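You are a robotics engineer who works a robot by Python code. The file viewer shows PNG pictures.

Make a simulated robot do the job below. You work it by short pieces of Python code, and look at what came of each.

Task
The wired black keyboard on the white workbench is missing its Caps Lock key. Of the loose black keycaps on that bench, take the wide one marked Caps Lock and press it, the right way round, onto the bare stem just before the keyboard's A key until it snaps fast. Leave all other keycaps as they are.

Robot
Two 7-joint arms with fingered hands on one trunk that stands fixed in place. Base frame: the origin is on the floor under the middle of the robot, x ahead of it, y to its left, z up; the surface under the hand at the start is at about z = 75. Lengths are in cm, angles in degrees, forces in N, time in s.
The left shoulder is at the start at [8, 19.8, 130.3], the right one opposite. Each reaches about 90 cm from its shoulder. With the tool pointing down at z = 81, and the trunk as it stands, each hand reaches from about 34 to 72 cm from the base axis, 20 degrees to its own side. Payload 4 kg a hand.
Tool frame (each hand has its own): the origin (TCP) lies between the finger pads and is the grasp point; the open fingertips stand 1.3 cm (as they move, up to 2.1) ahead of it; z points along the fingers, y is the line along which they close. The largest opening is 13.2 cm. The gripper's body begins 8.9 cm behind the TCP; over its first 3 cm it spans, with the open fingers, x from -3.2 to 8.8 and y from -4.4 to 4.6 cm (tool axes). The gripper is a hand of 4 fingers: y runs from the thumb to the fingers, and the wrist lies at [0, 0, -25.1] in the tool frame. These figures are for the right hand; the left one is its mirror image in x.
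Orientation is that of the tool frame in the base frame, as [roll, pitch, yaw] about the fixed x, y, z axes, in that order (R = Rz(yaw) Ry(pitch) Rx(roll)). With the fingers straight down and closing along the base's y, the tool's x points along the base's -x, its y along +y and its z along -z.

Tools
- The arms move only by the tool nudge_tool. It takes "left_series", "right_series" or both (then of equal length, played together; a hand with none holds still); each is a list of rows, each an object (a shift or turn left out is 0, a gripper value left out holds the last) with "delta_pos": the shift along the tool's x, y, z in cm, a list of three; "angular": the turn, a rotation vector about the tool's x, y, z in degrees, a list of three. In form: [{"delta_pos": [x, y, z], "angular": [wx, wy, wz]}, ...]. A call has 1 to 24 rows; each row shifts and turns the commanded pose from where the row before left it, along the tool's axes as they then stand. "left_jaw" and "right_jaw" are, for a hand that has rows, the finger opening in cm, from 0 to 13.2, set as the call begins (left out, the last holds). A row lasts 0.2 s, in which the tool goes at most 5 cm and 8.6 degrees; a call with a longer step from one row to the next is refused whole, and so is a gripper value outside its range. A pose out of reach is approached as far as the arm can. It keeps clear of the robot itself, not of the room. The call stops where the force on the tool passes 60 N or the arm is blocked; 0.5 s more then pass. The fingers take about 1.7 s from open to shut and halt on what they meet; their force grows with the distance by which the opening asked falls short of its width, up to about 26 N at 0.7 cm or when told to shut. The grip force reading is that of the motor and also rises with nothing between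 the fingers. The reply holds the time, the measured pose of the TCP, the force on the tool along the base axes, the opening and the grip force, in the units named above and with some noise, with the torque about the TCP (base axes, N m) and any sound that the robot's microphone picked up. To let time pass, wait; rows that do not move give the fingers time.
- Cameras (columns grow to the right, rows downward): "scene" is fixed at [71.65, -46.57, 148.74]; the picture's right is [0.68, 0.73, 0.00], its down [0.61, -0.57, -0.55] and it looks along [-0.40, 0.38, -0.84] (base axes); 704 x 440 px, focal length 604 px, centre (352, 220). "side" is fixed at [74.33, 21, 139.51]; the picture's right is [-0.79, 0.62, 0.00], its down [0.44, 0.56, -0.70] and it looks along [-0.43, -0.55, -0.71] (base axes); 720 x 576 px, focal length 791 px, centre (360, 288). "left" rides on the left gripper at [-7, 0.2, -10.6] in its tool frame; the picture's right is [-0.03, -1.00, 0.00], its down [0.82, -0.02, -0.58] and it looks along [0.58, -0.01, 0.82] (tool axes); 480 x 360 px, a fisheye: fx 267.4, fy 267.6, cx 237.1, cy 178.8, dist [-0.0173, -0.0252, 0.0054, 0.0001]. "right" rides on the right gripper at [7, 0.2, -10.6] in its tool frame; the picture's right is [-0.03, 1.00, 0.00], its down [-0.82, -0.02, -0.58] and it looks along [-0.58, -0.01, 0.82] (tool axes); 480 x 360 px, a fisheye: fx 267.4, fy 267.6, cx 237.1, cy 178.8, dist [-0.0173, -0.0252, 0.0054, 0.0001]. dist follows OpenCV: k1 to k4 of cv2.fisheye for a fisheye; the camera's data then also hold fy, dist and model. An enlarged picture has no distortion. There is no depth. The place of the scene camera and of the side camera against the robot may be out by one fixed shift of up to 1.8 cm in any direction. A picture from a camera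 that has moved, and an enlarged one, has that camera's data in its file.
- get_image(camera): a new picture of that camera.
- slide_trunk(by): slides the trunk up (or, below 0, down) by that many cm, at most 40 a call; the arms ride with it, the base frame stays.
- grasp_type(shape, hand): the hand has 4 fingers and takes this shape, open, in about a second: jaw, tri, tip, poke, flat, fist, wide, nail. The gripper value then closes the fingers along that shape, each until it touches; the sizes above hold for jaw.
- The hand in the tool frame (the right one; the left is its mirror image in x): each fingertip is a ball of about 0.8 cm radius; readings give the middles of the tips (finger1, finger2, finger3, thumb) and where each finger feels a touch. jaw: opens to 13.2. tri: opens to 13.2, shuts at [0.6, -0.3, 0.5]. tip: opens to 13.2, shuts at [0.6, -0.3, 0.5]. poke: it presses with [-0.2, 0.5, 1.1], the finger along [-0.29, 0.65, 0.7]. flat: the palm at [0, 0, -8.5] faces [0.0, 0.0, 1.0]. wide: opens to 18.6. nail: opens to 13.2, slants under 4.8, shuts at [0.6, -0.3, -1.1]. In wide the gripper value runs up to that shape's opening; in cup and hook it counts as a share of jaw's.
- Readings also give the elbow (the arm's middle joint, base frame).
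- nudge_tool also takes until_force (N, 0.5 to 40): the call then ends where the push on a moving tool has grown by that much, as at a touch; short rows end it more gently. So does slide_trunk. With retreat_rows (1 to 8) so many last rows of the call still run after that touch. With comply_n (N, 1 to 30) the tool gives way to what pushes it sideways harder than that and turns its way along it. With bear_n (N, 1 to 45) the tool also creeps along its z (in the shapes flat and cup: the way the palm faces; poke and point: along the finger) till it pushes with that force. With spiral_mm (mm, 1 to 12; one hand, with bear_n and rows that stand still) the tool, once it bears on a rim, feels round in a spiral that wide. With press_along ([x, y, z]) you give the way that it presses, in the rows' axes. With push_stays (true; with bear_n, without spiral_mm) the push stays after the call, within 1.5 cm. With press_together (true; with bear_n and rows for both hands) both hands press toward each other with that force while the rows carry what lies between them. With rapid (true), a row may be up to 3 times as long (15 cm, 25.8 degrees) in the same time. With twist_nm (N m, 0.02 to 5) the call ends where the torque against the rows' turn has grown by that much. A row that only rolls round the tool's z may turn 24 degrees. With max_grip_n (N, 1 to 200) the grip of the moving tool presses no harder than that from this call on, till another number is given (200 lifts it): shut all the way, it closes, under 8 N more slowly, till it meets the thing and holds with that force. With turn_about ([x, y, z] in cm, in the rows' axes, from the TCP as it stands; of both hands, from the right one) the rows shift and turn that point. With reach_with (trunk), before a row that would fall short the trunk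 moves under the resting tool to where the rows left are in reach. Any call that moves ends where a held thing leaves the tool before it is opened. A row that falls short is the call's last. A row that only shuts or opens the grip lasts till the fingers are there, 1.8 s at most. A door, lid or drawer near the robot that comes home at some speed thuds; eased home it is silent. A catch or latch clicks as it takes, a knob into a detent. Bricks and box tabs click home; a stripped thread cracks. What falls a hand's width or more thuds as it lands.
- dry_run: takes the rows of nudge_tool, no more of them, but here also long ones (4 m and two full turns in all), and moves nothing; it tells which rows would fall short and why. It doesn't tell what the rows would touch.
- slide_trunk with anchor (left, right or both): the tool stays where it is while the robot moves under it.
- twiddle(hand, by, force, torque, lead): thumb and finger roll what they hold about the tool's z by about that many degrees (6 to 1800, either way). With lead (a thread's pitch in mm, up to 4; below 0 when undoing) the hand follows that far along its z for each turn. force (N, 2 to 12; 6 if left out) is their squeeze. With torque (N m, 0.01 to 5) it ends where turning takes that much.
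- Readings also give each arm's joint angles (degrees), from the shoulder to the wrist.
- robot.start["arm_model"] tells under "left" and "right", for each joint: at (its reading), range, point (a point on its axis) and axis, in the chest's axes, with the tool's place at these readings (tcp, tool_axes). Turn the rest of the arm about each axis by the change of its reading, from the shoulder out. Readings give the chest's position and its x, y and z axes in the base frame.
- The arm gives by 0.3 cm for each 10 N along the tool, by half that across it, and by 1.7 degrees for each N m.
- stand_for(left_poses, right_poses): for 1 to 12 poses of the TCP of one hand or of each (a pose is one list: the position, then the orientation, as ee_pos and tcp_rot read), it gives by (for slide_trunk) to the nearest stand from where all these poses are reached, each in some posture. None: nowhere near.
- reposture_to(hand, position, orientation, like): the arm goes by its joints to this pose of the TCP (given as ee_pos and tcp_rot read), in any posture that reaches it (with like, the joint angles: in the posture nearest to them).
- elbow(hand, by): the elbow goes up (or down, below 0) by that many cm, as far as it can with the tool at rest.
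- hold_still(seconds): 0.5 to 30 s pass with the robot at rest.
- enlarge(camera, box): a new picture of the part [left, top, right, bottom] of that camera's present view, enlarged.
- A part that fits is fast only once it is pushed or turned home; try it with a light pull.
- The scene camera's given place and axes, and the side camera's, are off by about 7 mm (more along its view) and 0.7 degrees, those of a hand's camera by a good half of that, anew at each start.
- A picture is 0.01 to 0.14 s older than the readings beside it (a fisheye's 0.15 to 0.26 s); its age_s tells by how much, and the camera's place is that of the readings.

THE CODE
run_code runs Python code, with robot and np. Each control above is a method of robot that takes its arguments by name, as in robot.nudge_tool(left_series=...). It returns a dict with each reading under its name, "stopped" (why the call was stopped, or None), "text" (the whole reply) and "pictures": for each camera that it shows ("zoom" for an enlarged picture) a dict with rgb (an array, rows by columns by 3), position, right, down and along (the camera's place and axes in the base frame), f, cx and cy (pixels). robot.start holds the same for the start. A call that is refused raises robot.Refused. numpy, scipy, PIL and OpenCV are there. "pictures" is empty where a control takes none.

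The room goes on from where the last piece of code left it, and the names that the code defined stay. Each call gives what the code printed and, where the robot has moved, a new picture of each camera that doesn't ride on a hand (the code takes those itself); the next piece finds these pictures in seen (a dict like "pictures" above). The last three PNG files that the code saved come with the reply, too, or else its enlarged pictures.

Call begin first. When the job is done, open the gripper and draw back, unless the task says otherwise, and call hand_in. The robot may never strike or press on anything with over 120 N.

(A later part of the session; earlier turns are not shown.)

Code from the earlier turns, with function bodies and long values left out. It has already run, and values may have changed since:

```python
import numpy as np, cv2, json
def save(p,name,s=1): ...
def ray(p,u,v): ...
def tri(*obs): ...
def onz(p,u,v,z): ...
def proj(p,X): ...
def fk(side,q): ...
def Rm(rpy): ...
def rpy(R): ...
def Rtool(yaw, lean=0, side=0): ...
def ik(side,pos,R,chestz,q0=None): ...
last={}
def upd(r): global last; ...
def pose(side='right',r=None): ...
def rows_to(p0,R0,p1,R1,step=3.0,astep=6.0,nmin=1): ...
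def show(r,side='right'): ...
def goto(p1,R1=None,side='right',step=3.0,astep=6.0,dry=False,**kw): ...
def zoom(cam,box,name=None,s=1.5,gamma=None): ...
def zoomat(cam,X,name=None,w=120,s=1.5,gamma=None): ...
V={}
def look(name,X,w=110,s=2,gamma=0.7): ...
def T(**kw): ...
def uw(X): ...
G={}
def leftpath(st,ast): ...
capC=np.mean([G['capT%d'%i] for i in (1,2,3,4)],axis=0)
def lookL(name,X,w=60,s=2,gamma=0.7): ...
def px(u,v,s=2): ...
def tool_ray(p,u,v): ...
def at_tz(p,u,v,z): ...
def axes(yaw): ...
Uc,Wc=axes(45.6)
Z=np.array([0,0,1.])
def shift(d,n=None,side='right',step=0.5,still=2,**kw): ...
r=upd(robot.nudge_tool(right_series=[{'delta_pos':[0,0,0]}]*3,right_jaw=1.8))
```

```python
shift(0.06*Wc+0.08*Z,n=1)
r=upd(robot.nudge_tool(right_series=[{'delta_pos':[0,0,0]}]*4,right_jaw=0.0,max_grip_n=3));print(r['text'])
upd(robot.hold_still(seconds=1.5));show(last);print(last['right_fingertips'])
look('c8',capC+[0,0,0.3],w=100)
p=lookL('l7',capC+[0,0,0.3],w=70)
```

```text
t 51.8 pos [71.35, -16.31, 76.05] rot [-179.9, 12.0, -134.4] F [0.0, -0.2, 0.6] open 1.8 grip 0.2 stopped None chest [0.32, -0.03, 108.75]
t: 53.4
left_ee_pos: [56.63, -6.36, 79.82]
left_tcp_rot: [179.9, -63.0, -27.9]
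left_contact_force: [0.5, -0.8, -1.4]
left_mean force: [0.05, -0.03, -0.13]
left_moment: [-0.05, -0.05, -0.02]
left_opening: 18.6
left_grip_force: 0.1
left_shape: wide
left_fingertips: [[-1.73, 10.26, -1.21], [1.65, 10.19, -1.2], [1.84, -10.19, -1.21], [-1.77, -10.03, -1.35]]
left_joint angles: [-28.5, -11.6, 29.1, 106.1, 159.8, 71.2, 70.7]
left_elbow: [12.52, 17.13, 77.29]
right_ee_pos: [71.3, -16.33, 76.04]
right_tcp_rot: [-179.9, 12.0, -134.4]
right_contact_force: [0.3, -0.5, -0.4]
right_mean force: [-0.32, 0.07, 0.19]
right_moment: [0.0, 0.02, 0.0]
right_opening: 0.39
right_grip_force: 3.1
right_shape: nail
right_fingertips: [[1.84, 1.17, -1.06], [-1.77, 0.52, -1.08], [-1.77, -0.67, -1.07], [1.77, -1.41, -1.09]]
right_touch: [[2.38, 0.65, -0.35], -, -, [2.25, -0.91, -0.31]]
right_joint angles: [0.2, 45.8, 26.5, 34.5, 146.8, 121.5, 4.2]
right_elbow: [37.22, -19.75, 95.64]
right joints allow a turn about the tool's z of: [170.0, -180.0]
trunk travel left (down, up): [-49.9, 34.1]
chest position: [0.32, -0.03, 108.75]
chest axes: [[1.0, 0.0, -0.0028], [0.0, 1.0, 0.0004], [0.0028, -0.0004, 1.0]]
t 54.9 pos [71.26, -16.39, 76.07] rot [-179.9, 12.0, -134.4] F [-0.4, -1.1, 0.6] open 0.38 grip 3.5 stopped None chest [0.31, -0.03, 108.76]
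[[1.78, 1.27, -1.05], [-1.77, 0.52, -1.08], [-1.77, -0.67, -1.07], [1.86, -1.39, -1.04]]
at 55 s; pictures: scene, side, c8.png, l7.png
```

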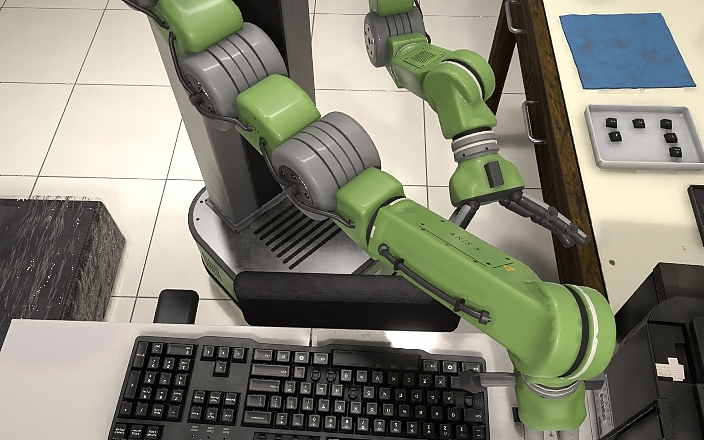

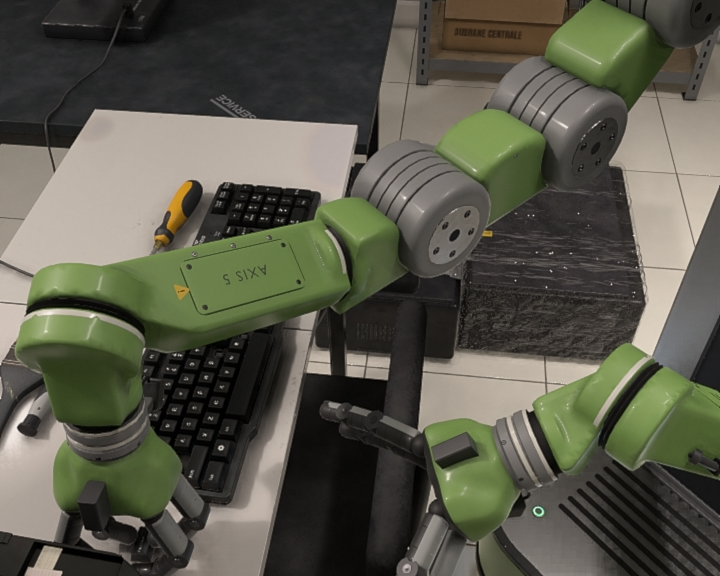

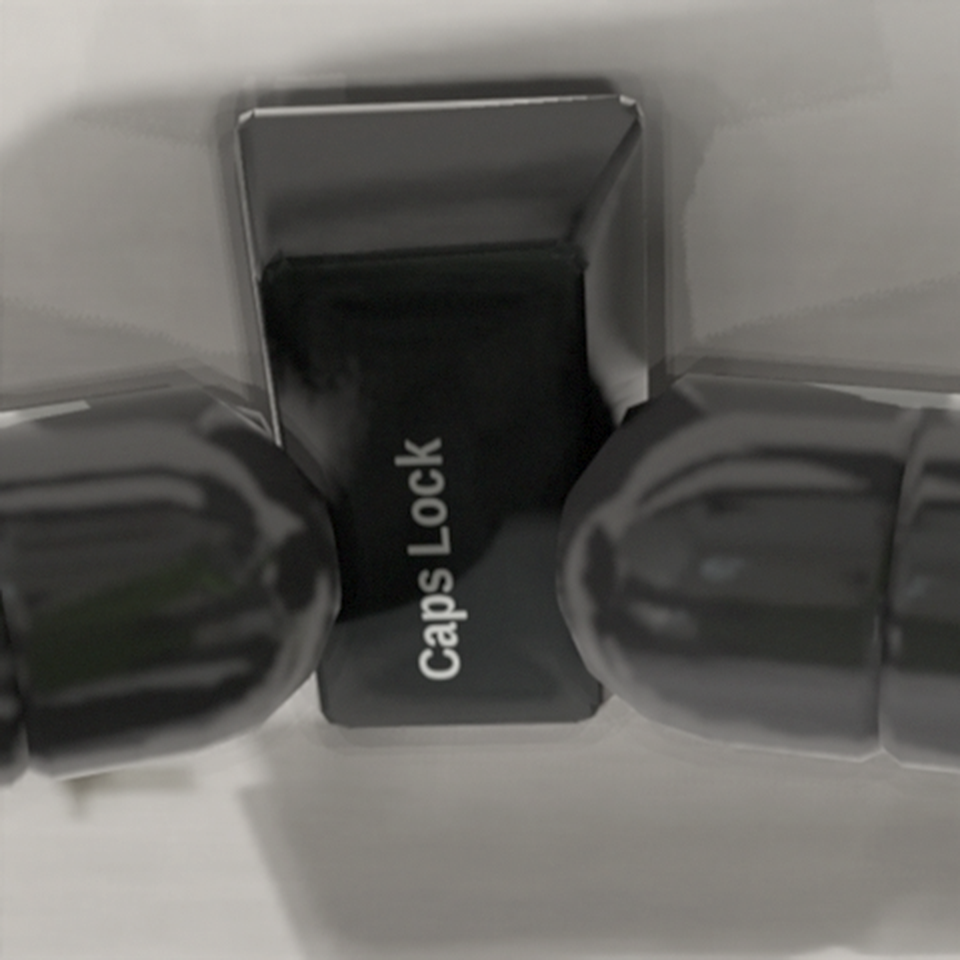

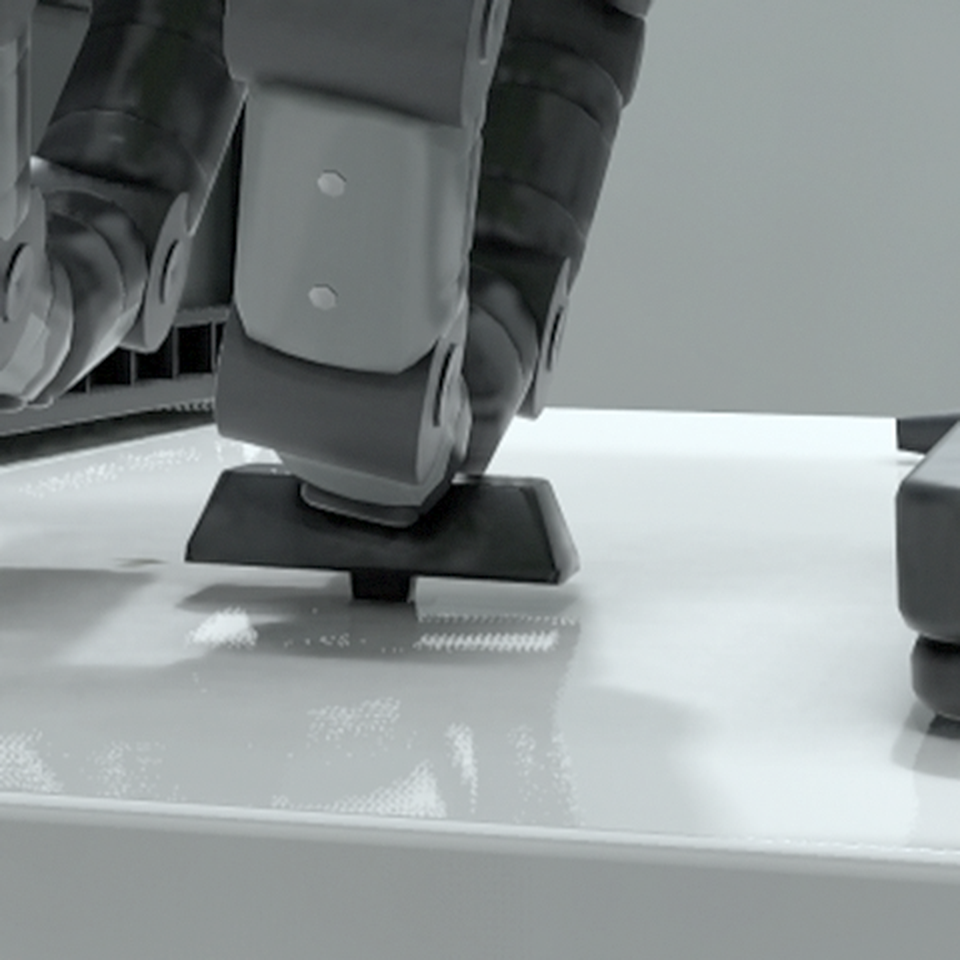

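```python
r=shift(0.6*Z,n=3);print(r.get('right_touch'))
upd(robot.hold_still(seconds=0.5))
p=lookL('l8',capC+[0,0,0.6],w=70)
upd(robot.hold_still(seconds=4));show(last);print(last['right_fingertips'],last.get('right_touch'))
look('c9',capC+[0,0,0.9],w=100)
p=lookL('l9',capC+[0,0,0.6],w=70)
```

```text
t 56.5 pos [71.28, -16.37, 76.63] rot [-179.9, 12.0, -134.4] F [-0.6, 0.1, -0.1] open 0.36 grip 3.7 stopped None chest [0.32, -0.03, 108.75]
[[2.23, 0.75, -0.35], None, None, [2.26, -0.88, -0.2]]
t 61.0 pos [71.28, -16.37, 76.64] rot [-179.9, 12.0, -134.4] F [-0.2, 0.2, 0.4] open 0.36 grip 2.8 stopped None chest [0.32, -0.03, 108.75]
[[1.78, 1.27, -1.05], [-1.77, 0.52, -1.08], [-1.77, -0.67, -1.07], [1.8, -1.33, -0.98]] [[2.26, 0.68, -0.3], None, None, [2.25, -0.88, -0.27]]
at 62 s; pictures: scene, side, l8.png, c9.png, l9.png
```

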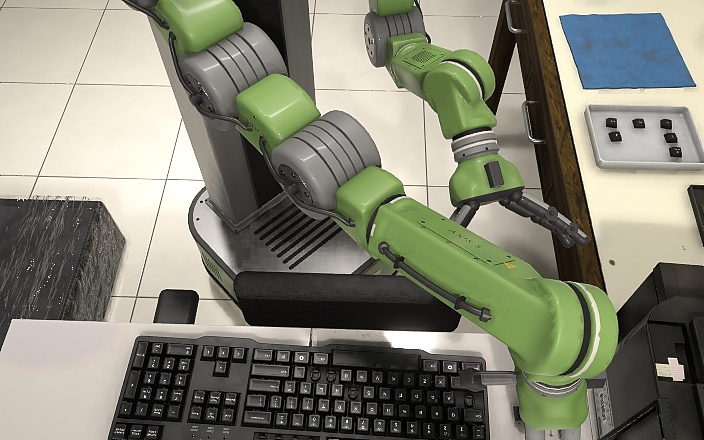

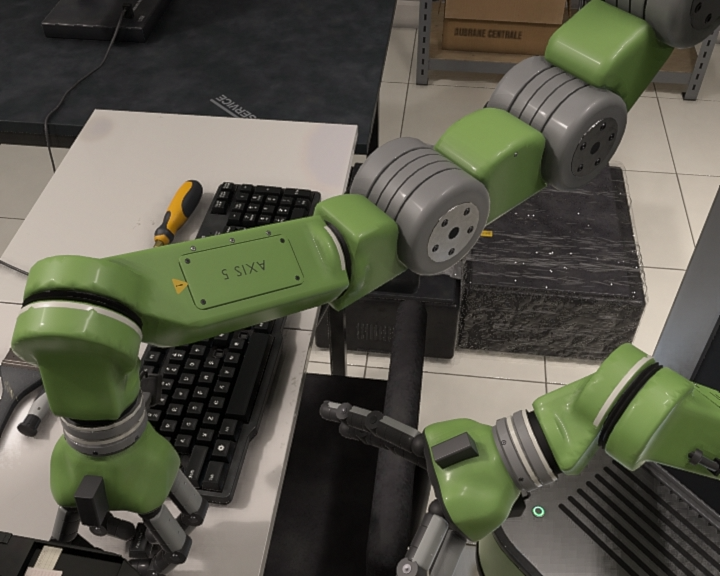

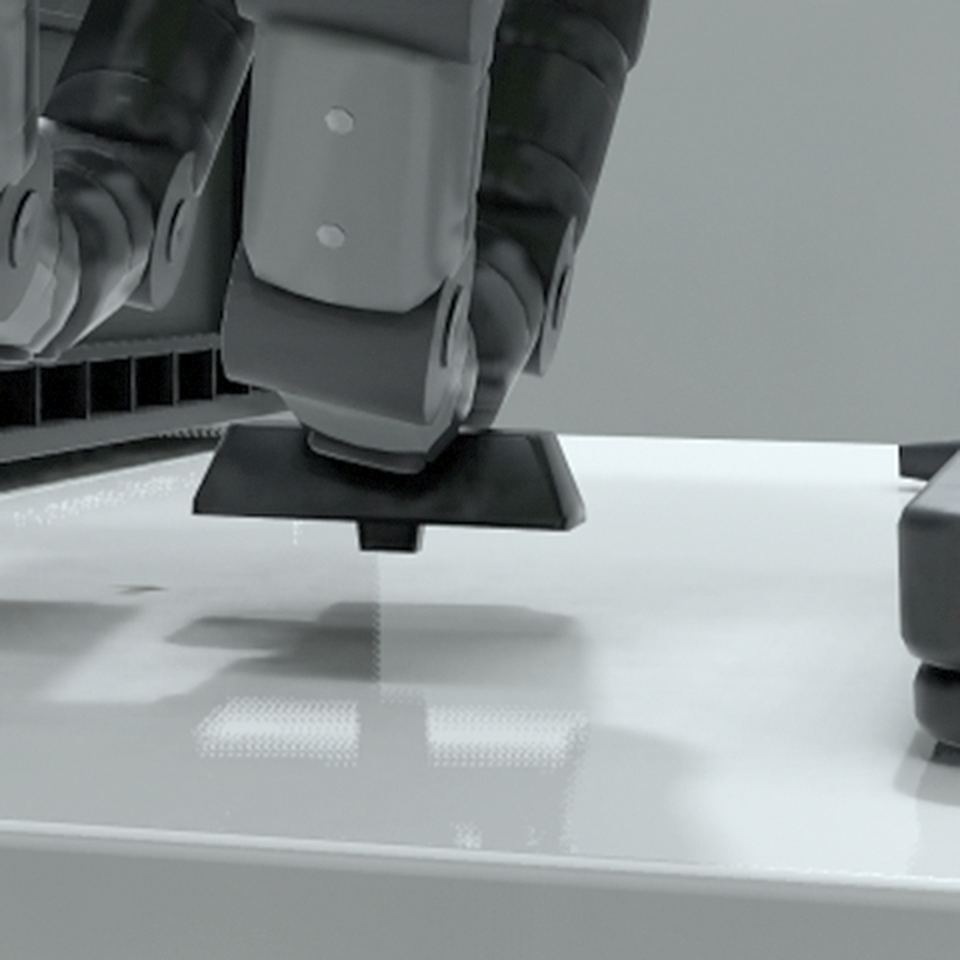

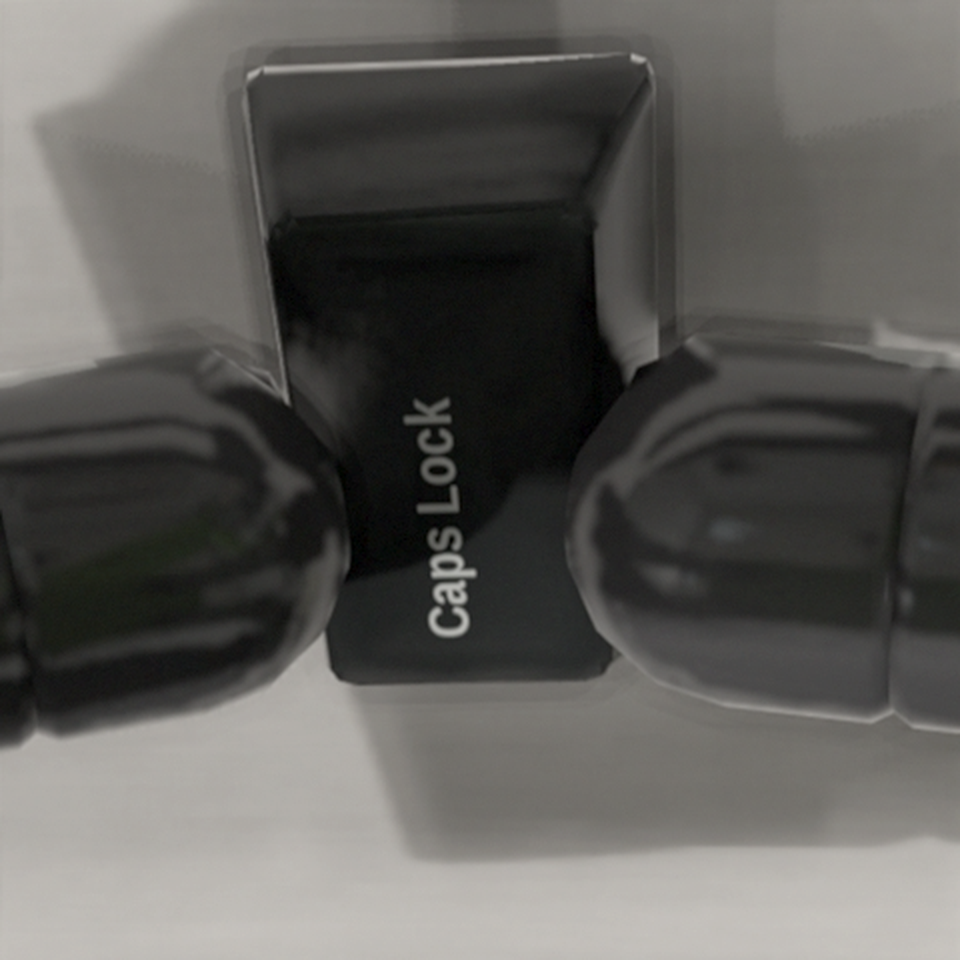

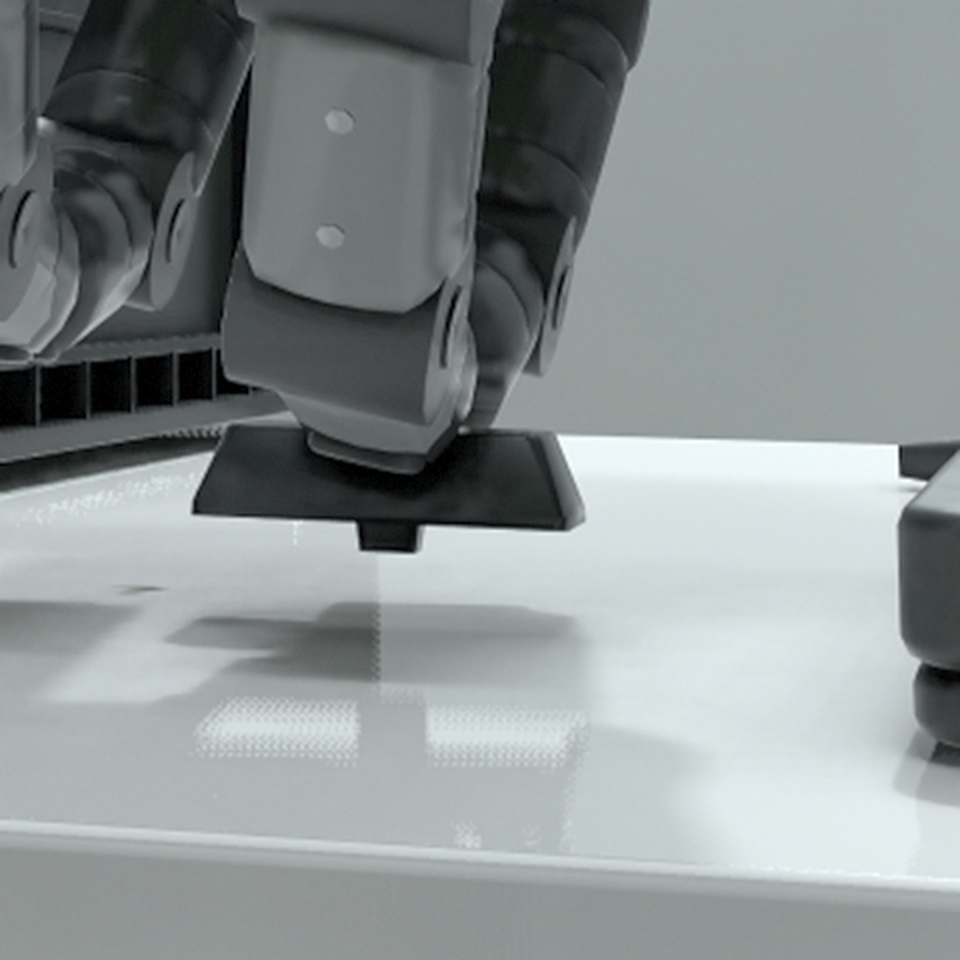

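```python
p=V['c8'];t,R=p['tcp'];print(t)
Ct=[onz(p,*px(u,v),76.02) for u,v in [(258,259),(584,246),(603,721),(321,725)]]
Cb=[onz(p,*px(u,v),75.3) for u,v in [(234,112),(642,96)]]
for c in Ct+Cb: print(uw(c))
def yawof(a,b): d=b-a;return np.degrees(np.arctan2(d[1],d[0]))
print('cap yaw',yawof(Ct[0],Ct[3]),yawof(Ct[1],Ct[2]),yawof(Ct[1],Ct[0])+90,yawof(Ct[2],Ct[3])+90,yawof(Cb[1],Cb[0])+90)
# keyboard yaw, from long baselines in s2
p2=V['s2']
a,b=onz(p2,*px(0,715),76.75),onz(p2,*px(960,746),76.75);print('kb edge',yawof(b,a)+90)
a,b=onz(p2,*px(534,200),77.45),onz(p2,*px(528,670),77.45);print('shift edge',yawof(a,b))
a,b=onz(p2,*px(752,160),77.45),onz(p2,*px(708,670),77.45);print('shift edge2',yawof(a,b))
print('A-G etc', yawof(G['ShiftTL'],G['ShiftBL']),yawof(G['ShiftTR'],G['ShiftBR']))
stem=np.mean([G['hole%d'%i] for i in (1,2,3,4)],axis=0);print('stem',stem)
topc=np.mean(Ct,axis=0)
bc=np.mean(Cb,axis=0)
print('base centre W minus top centre W',(bc-np.mean(Ct[:2],axis=0))@Wc)
```

```text
[ 71.26 -16.39  76.07]
[ 4.77  2.84 76.02]
[ 4.78  1.45 76.02]
[ 7.54  1.42 76.02]
[ 7.49  2.85 76.02]
[ 4.49  2.96 75.3 ]
[ 4.5   1.17 75.3 ]
cap yaw 46.722738451843654 47.65250053716129 46.692935389060644 45.14331181004267 46.53763758782899
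kb edge 43.5538148997982
shift edge 44.718569822459
shift edge2 44.981446444319324
A-G etc 43.56503302561797 44.203143074029576
stem [ 64.14 -22.24  76.76]
base centre W minus top centre W -0.07355615028872144
at 62 s; pictures: none, as the robot has not moved
```

```python
postT=R.T@(topc-0.075*Wc-1.03*Z-t);print(postT)
RP=Rtool(43.0,12);Uk,Wk=axes(44.1)
p0,R0=pose()
zpost=(p0+R0@postT)[2]
shift((78.8-zpost)*Z,step=0.6)
tgt=np.array([stem[0],stem[1],78.8])-RP@postT
r=goto(tgt,RP,step=0.7)
upd(robot.hold_still(seconds=0.7));show(last);print(last.get('right_touch'))
p0,R0=pose();print('post',p0+R0@postT)
look('h1',stem+[0,0,1.5],w=150)
p=lookL('l10',stem+[0,0,1.5],w=80)
p=zoomat('side',[64.27,-20.91,76.5],'a.png',w=120,gamma=0.6)
```

```text
[ 2.15 -0.17  0.65]
t 63.2 pos [71.31, -16.41, 79.89] rot [-179.9, 12.0, -134.4] F [0.2, -0.4, 0.6] open 0.36 grip 3.1 stopped None chest [0.32, -0.03, 108.75]
t 65.9 pos [65.61, -20.85, 79.89] rot [179.8, 11.9, -136.9] F [-0.1, -0.9, 1.5] open 0.35 grip 3.4 stopped None chest [0.39, -0.02, 109.27]
t 66.6 pos [65.6, -20.85, 79.88] rot [179.7, 11.9, -136.9] F [0.5, -0.7, -0.6] open 0.35 grip 2.8 stopped None chest [0.39, -0.02, 109.27]
[[2.28, 0.71, -0.29], None, None, [2.3, -0.87, -0.18]]
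post [ 64.27 -22.31  78.8 ]
at 67 s; pictures: scene, side, h1.png, l10.png, a.png
```

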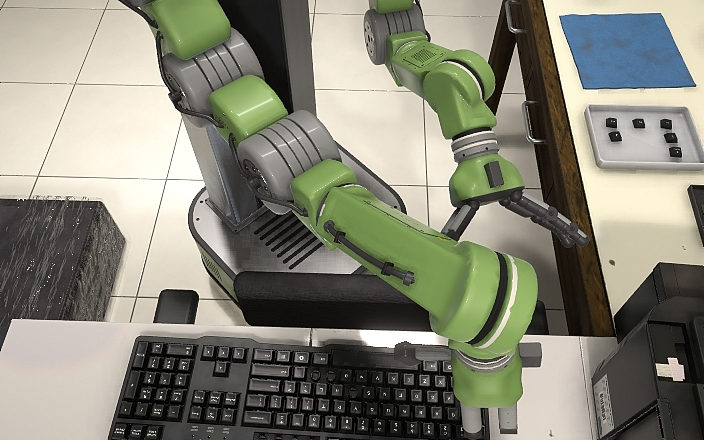

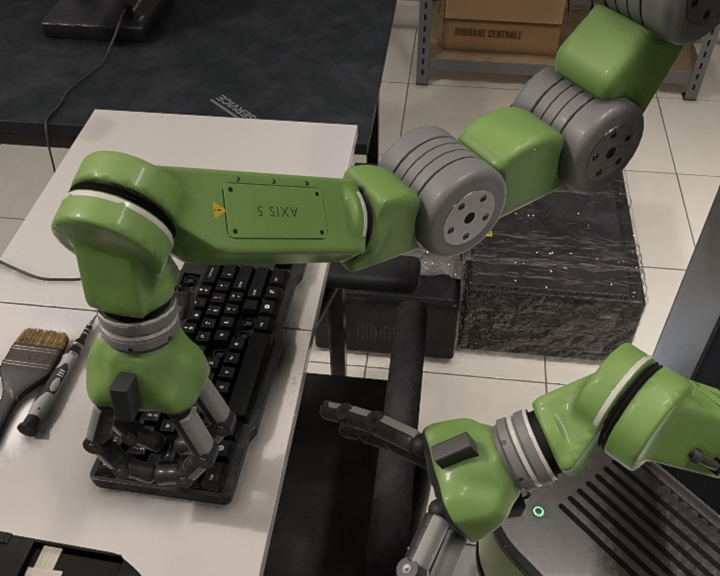

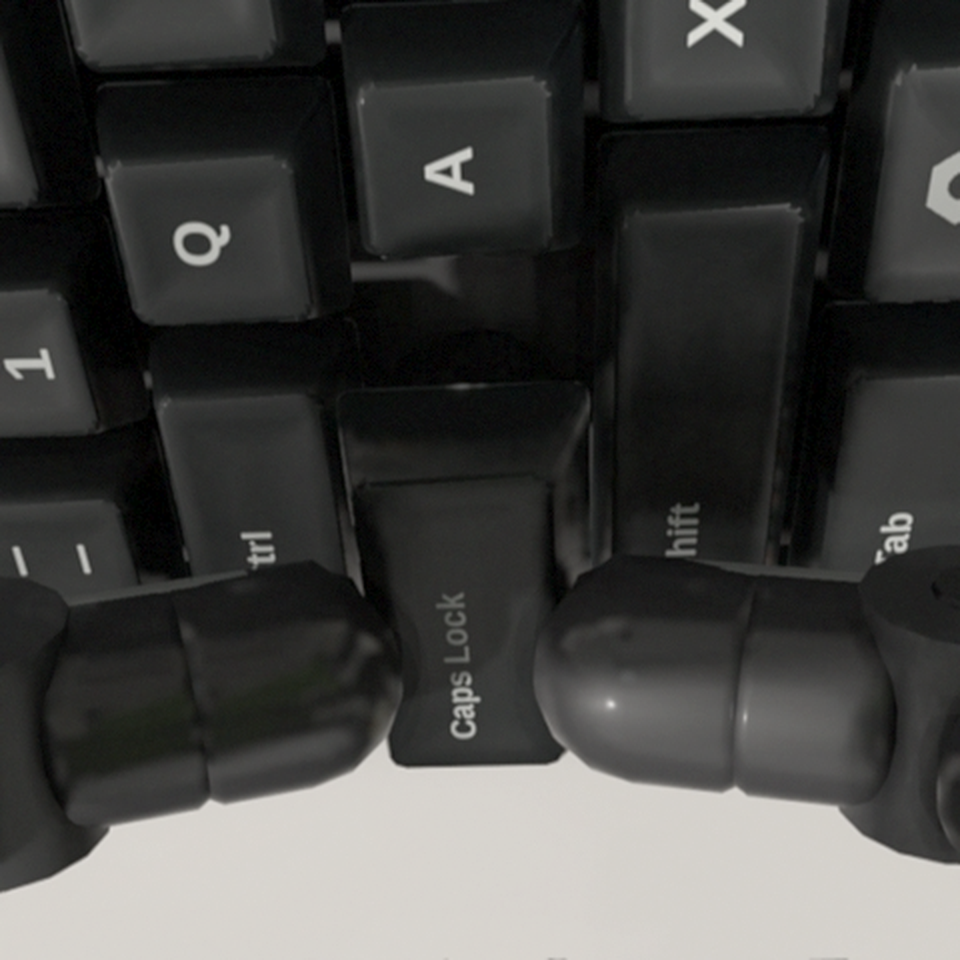

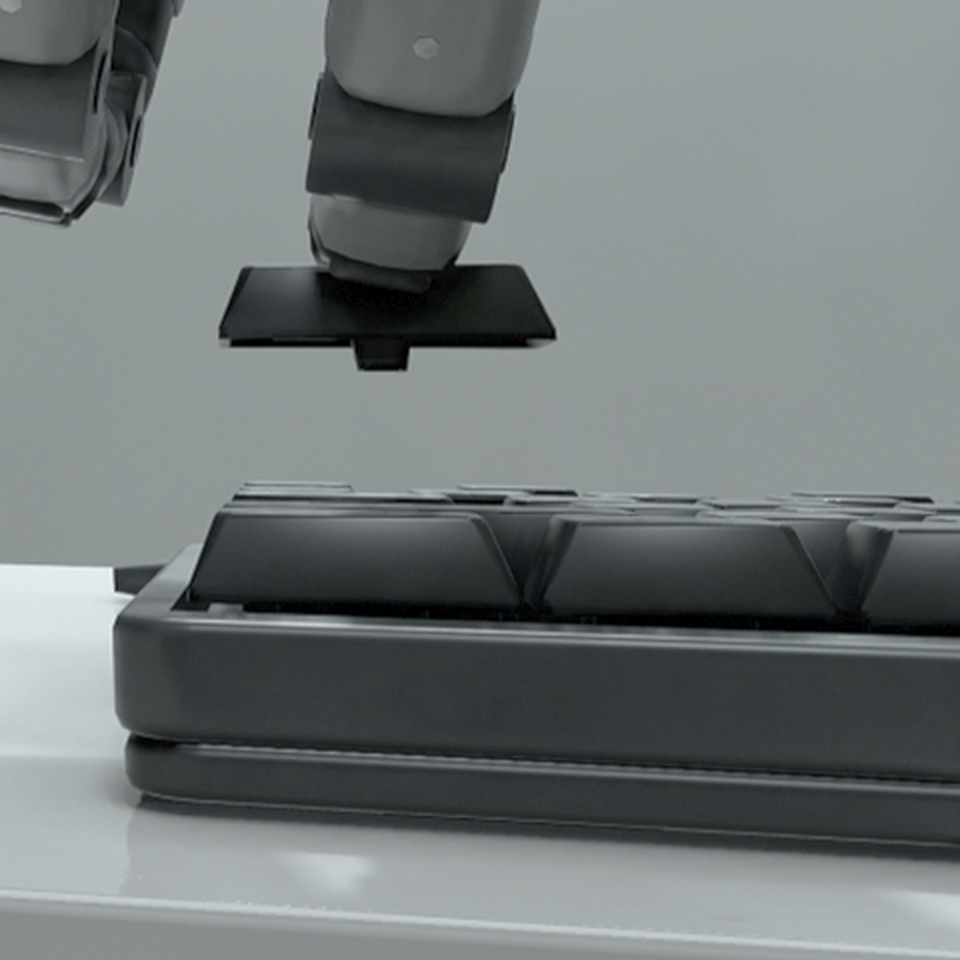

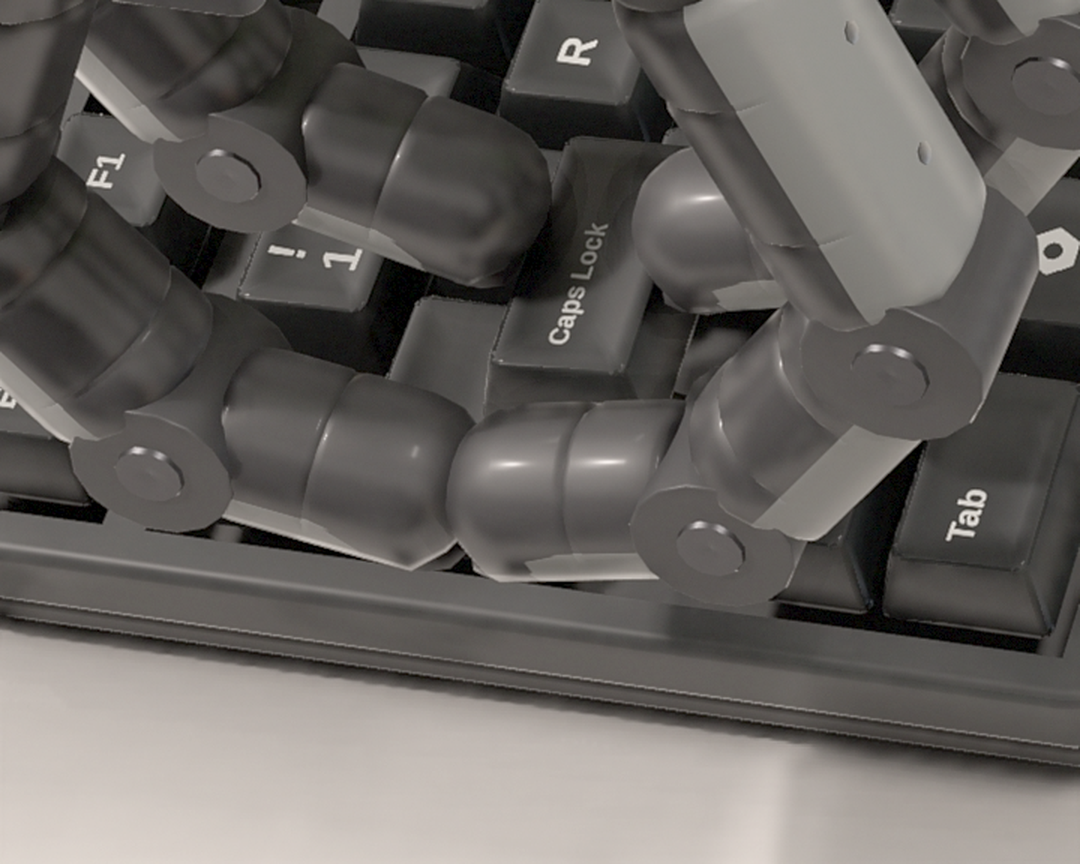

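```python
def kb(X): d=np.array(X)-stem;return np.array([d@Uk,d@Wk,X[2]])
p=V['h1'];t,R=p['tcp']
ref={'A':(449,171),'Q':(201,243),'ShiftTL':(624,208),'ShiftTR':(803,205),'CtrlTR':(324,393)}
E=[]
for k,(u,v) in ref.items():
    X=onz(p,*px(u,v),G[k][2]);E.append(X-G[k]);print(k,kb(G[k]),kb(X)-kb(G[k]))
E=np.mean(E,axis=0)
zt=(t+R@postT)[2]+1.03
cs=[onz(p,*px(u,v),zt) for u,v in [(356,483),(553,475),(566,765),(390,767)]]
cb=[onz(p,*px(u,v),zt-0.72) for u,v in [(338,390),(589,380)]]
for c in cs+cb: print(kb(c-E))
for k in ['CtrlBR','ShiftBL','ShiftBR','CtrlbaseBR','CtrlbaseTR','ShiftbaseBL']: print(k,kb(G[k]))
a,b,c,d=[onz(p,*px(u,v),77.45) for u,v in [(358,78),(551,77),(552,252),(368,256)]]
print('A top',[kb(x-E) for x in (a,b,c,d)])
a,b=[onz(p,*px(u,v),76.73) for u,v in [(340,4),(583,0)]]
print('A base',[kb(x-E) for x in (a,b)])
```

```text
A [-2.52  0.12 77.44] [-0.02  0.01  0.  ]
Q [-2.08  2.04 77.44] [-0.02  0.    0.  ]
ShiftTL [-2.18 -1.18 77.46] [-0.05  0.02  0.  ]
ShiftTR [-2.19 -2.5  77.5 ] [-0.02  0.02  0.  ]
CtrlTR [-0.81  1.29 77.43] [-0.01 -0.02  0.  ]
[-1.45  0.79 79.83]
[-1.45 -0.54 79.83]
[ 1.23 -0.61 79.83]
[ 1.18  0.81 79.83]
[-1.74  0.93 79.11]
[-1.74 -0.82 79.11]
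CtrlBR [ 1.44  1.3  77.33]
ShiftBL [ 1.4  -1.14 77.47]
ShiftBR [ 1.34 -2.51 77.56]
CtrlbaseBR [ 1.57  1.04 76.87]
CtrlbaseTR [-1.13  0.97 76.94]
ShiftbaseBL [ 1.72 -1.01 76.67]
A top [array([-3.19,  0.72, 77.45]), array([-3.14, -0.63, 77.45]), array([-1.89, -0.62, 77.45]), array([-1.92,  0.78, 77.45])]
A base [array([-3.45,  0.86, 76.73]), array([-3.4 , -0.89, 76.73])]
at 67 s; pictures: none, as the robot has not moved
```

```python
r=shift(0.06*Uk-0.06*Wk-1.15*Z,step=0.3)
upd(robot.hold_still(seconds=0.7));show(last);print(last.get('right_touch'))
p0,R0=pose();print('post',kb(p0+R0@postT))
look('h2',stem+[0,0,1.0],w=130,gamma=0.55)
p=lookL('l11',stem+[0,0,1.0],w=70,gamma=0.55)
```

```text
t 68.3 pos [65.5, -20.57, 78.8] rot [179.7, 11.9, -136.9] F [0.4, 0.7, -0.4] open 0.35 grip 2.8 stopped None chest [0.39, -0.02, 109.27]
t 69.0 pos [65.5, -20.56, 78.81] rot [179.7, 11.9, -136.9] F [0.0, 0.0, -0.1] open 0.35 grip 2.4 stopped None chest [0.39, -0.02, 109.27]
[[2.31, 0.72, -0.27], None, None, [2.31, -0.95, -0.16]]
post [ 0.17 -0.13 77.73]
at 70 s; pictures: scene, side, h2.png, l11.png
```

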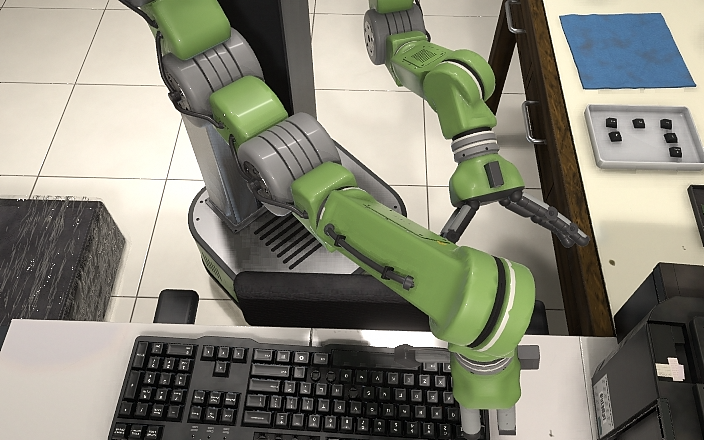

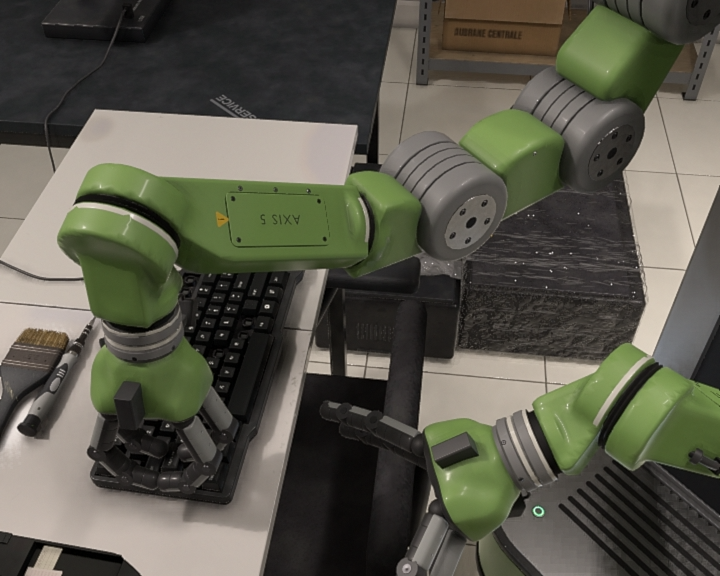

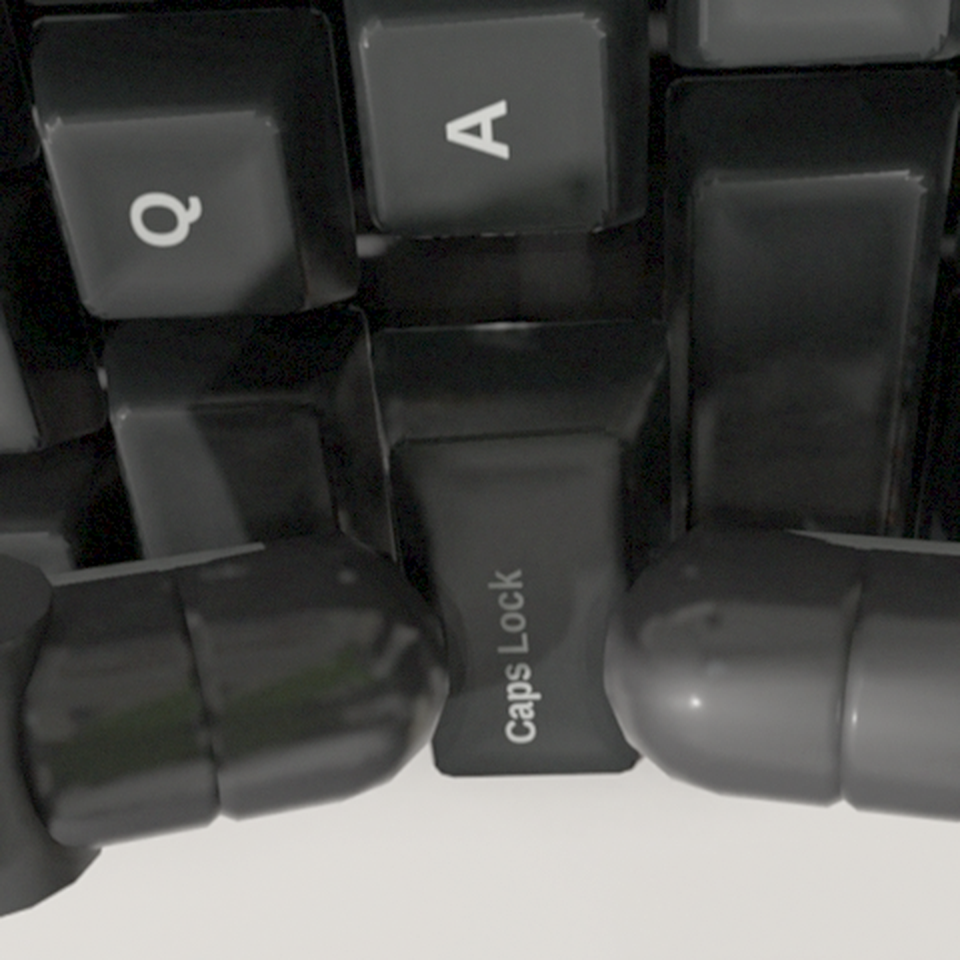

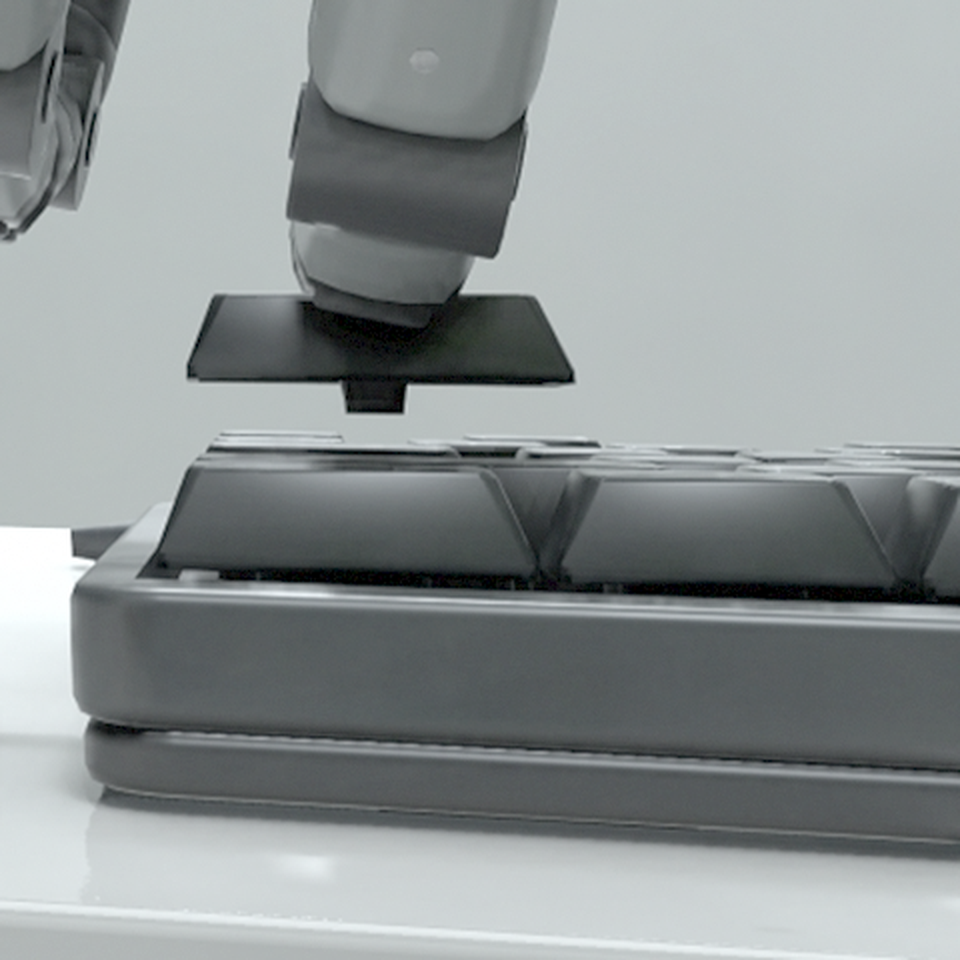

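```python
def meas(name,ref,top,base):
    p=V[name];t,R=p['tcp'];E=[]
    for k,(u,v) in ref.items():
        X=onz(p,*px(u,v),G[k][2]);E.append(X-G[k])
    print('err',[kb(stem+e)[:2] for e in E]);E=np.mean(E,axis=0)
    zt=(t+R@postT)[2]+1.03
    cs=[kb(onz(p,*px(u,v),zt)-E) for u,v in top];cb=[kb(onz(p,*px(u,v),zt-0.72)-E) for u,v in base]
    print('top',cs,np.mean(cs,axis=0));print('base',cb,np.mean(cb,axis=0))
meas('h2',{'A':(478,130),'Q':(165,219),'ShiftTL':(696,177),'ShiftTR':(923,172),'CtrlTR':(320,402)},[(391,441),(621,429),(638,772),(437,776)],[(370,331),(666,320)])
```

```text
err [array([ 0.05, -0.2 ]), array([ 0.05, -0.21]), array([ 0.03, -0.18]), array([ 0.05, -0.18]), array([ 0.06, -0.21])]
top [array([-1.33,  0.67, 78.77]), array([-1.35, -0.66, 78.77]), array([ 1.34, -0.73, 78.77]), array([ 1.31,  0.66, 78.77])] [-0.01 -0.01 78.77]
base [array([-1.63,  0.81, 78.05]), array([-1.62, -0.95, 78.05])] [-1.62 -0.07 78.05]
at 70 s; pictures: none, as the robot has not moved
```

```python
r=shift(0.06*Wk-0.65*Z,step=0.17,until_force=2.5)
upd(robot.hold_still(seconds=0.7));show(last);print(last.get('right_touch'),last['right_mean force'])
p0,R0=pose();print('post',kb(p0+R0@postT))
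look('h3',stem+[0,0,0.8],w=130,gamma=0.5)
p=lookL('l12',stem+[0,0,1.0],w=70,gamma=0.55)
```

```text
t 70.9 pos [65.61, -20.49, 77.94] rot [179.7, 11.9, -136.9] F [0.1, -0.1, 0.3] open 0.35 grip 3.0 stopped None chest [0.39, -0.02, 109.27]
t 71.6 pos [65.61, -20.5, 77.93] rot [179.7, 11.9, -136.9] F [-0.6, 0.2, -0.2] open 0.35 grip 3.5 stopped None chest [0.39, -0.02, 109.27]
[[2.3, 0.65, -0.29], None, None, [2.31, -0.85, -0.19]] [0.24, 0.32, -0.27]
post [ 0.29 -0.09 76.85]
at 72 s; pictures: scene, side, h3.png, l12.png
```

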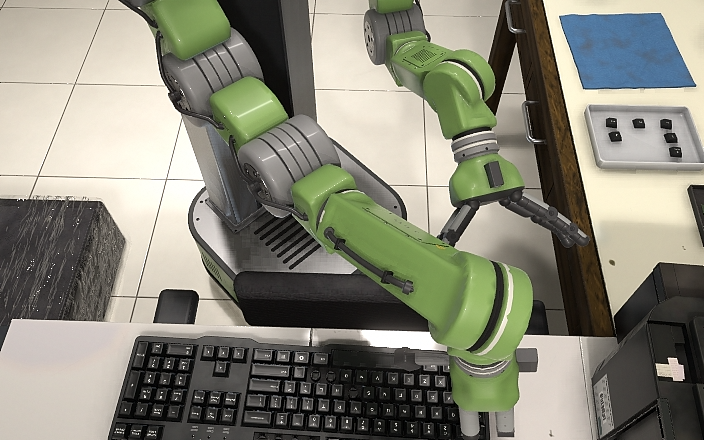

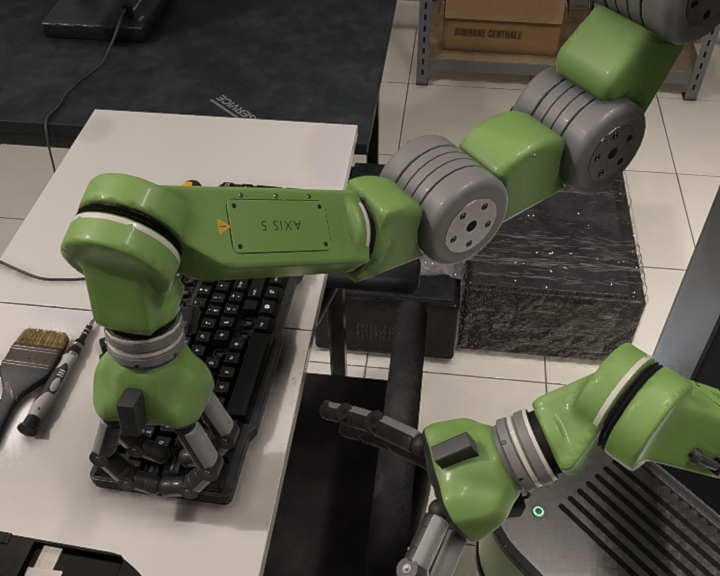

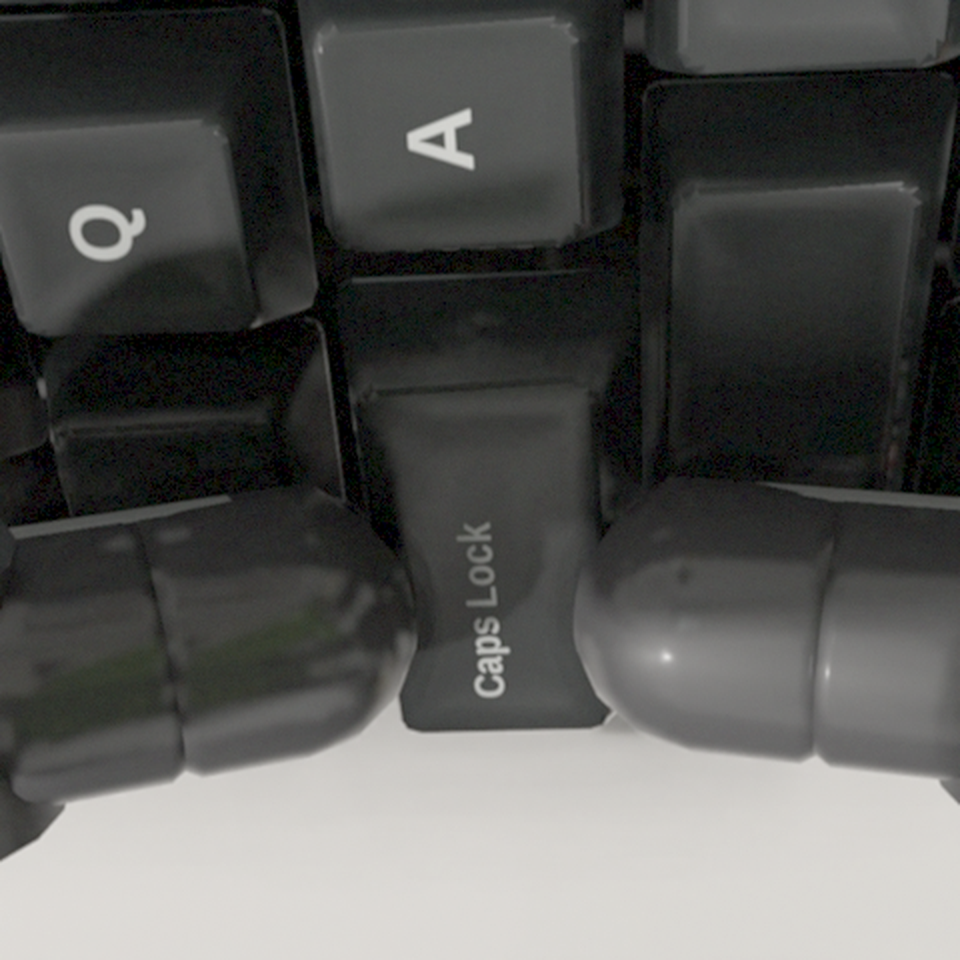

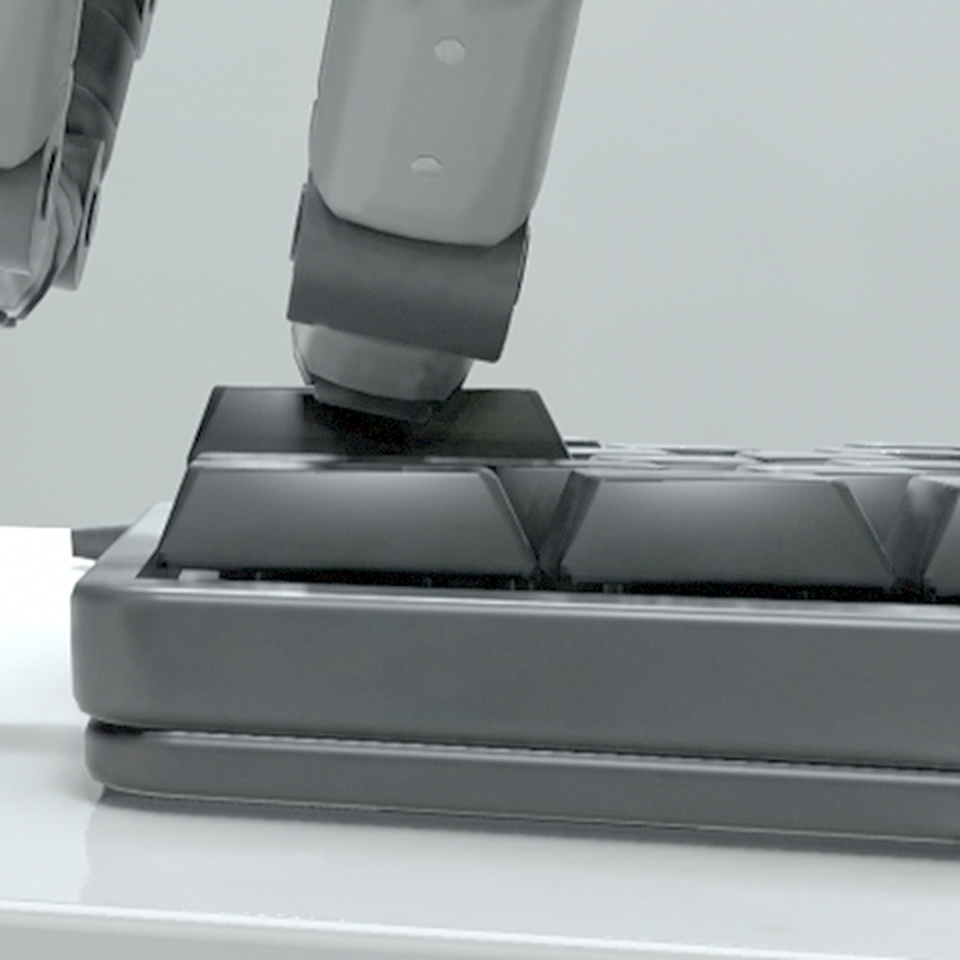

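```python
meas('h3',{'A':(440,139),'Q':(107,233),'ShiftTL':(675,187),'ShiftTR':(919,183)},[(356,392),(597,381),(610,727),(404,731)],[(336,280),(642,267)])
p=zoomat('side',[64.27,-20.91,75.8],'a.png',w=100,gamma=0.5)
```

```text
err [array([ 0.15, -0.02]), array([ 0.16, -0.03]), array([ 0.12, -0.01]), array([ 0.15, -0.02])]
top [array([-1.26,  0.69, 77.88]), array([-1.26, -0.71, 77.88]), array([ 1.44, -0.76, 77.88]), array([ 1.41,  0.66, 77.88])] [ 0.08 -0.03 77.88]
base [array([-1.57,  0.81, 77.16]), array([-1.57, -1.  , 77.16])] [-1.57 -0.09 77.16]
at 72 s; pictures: a.png
```

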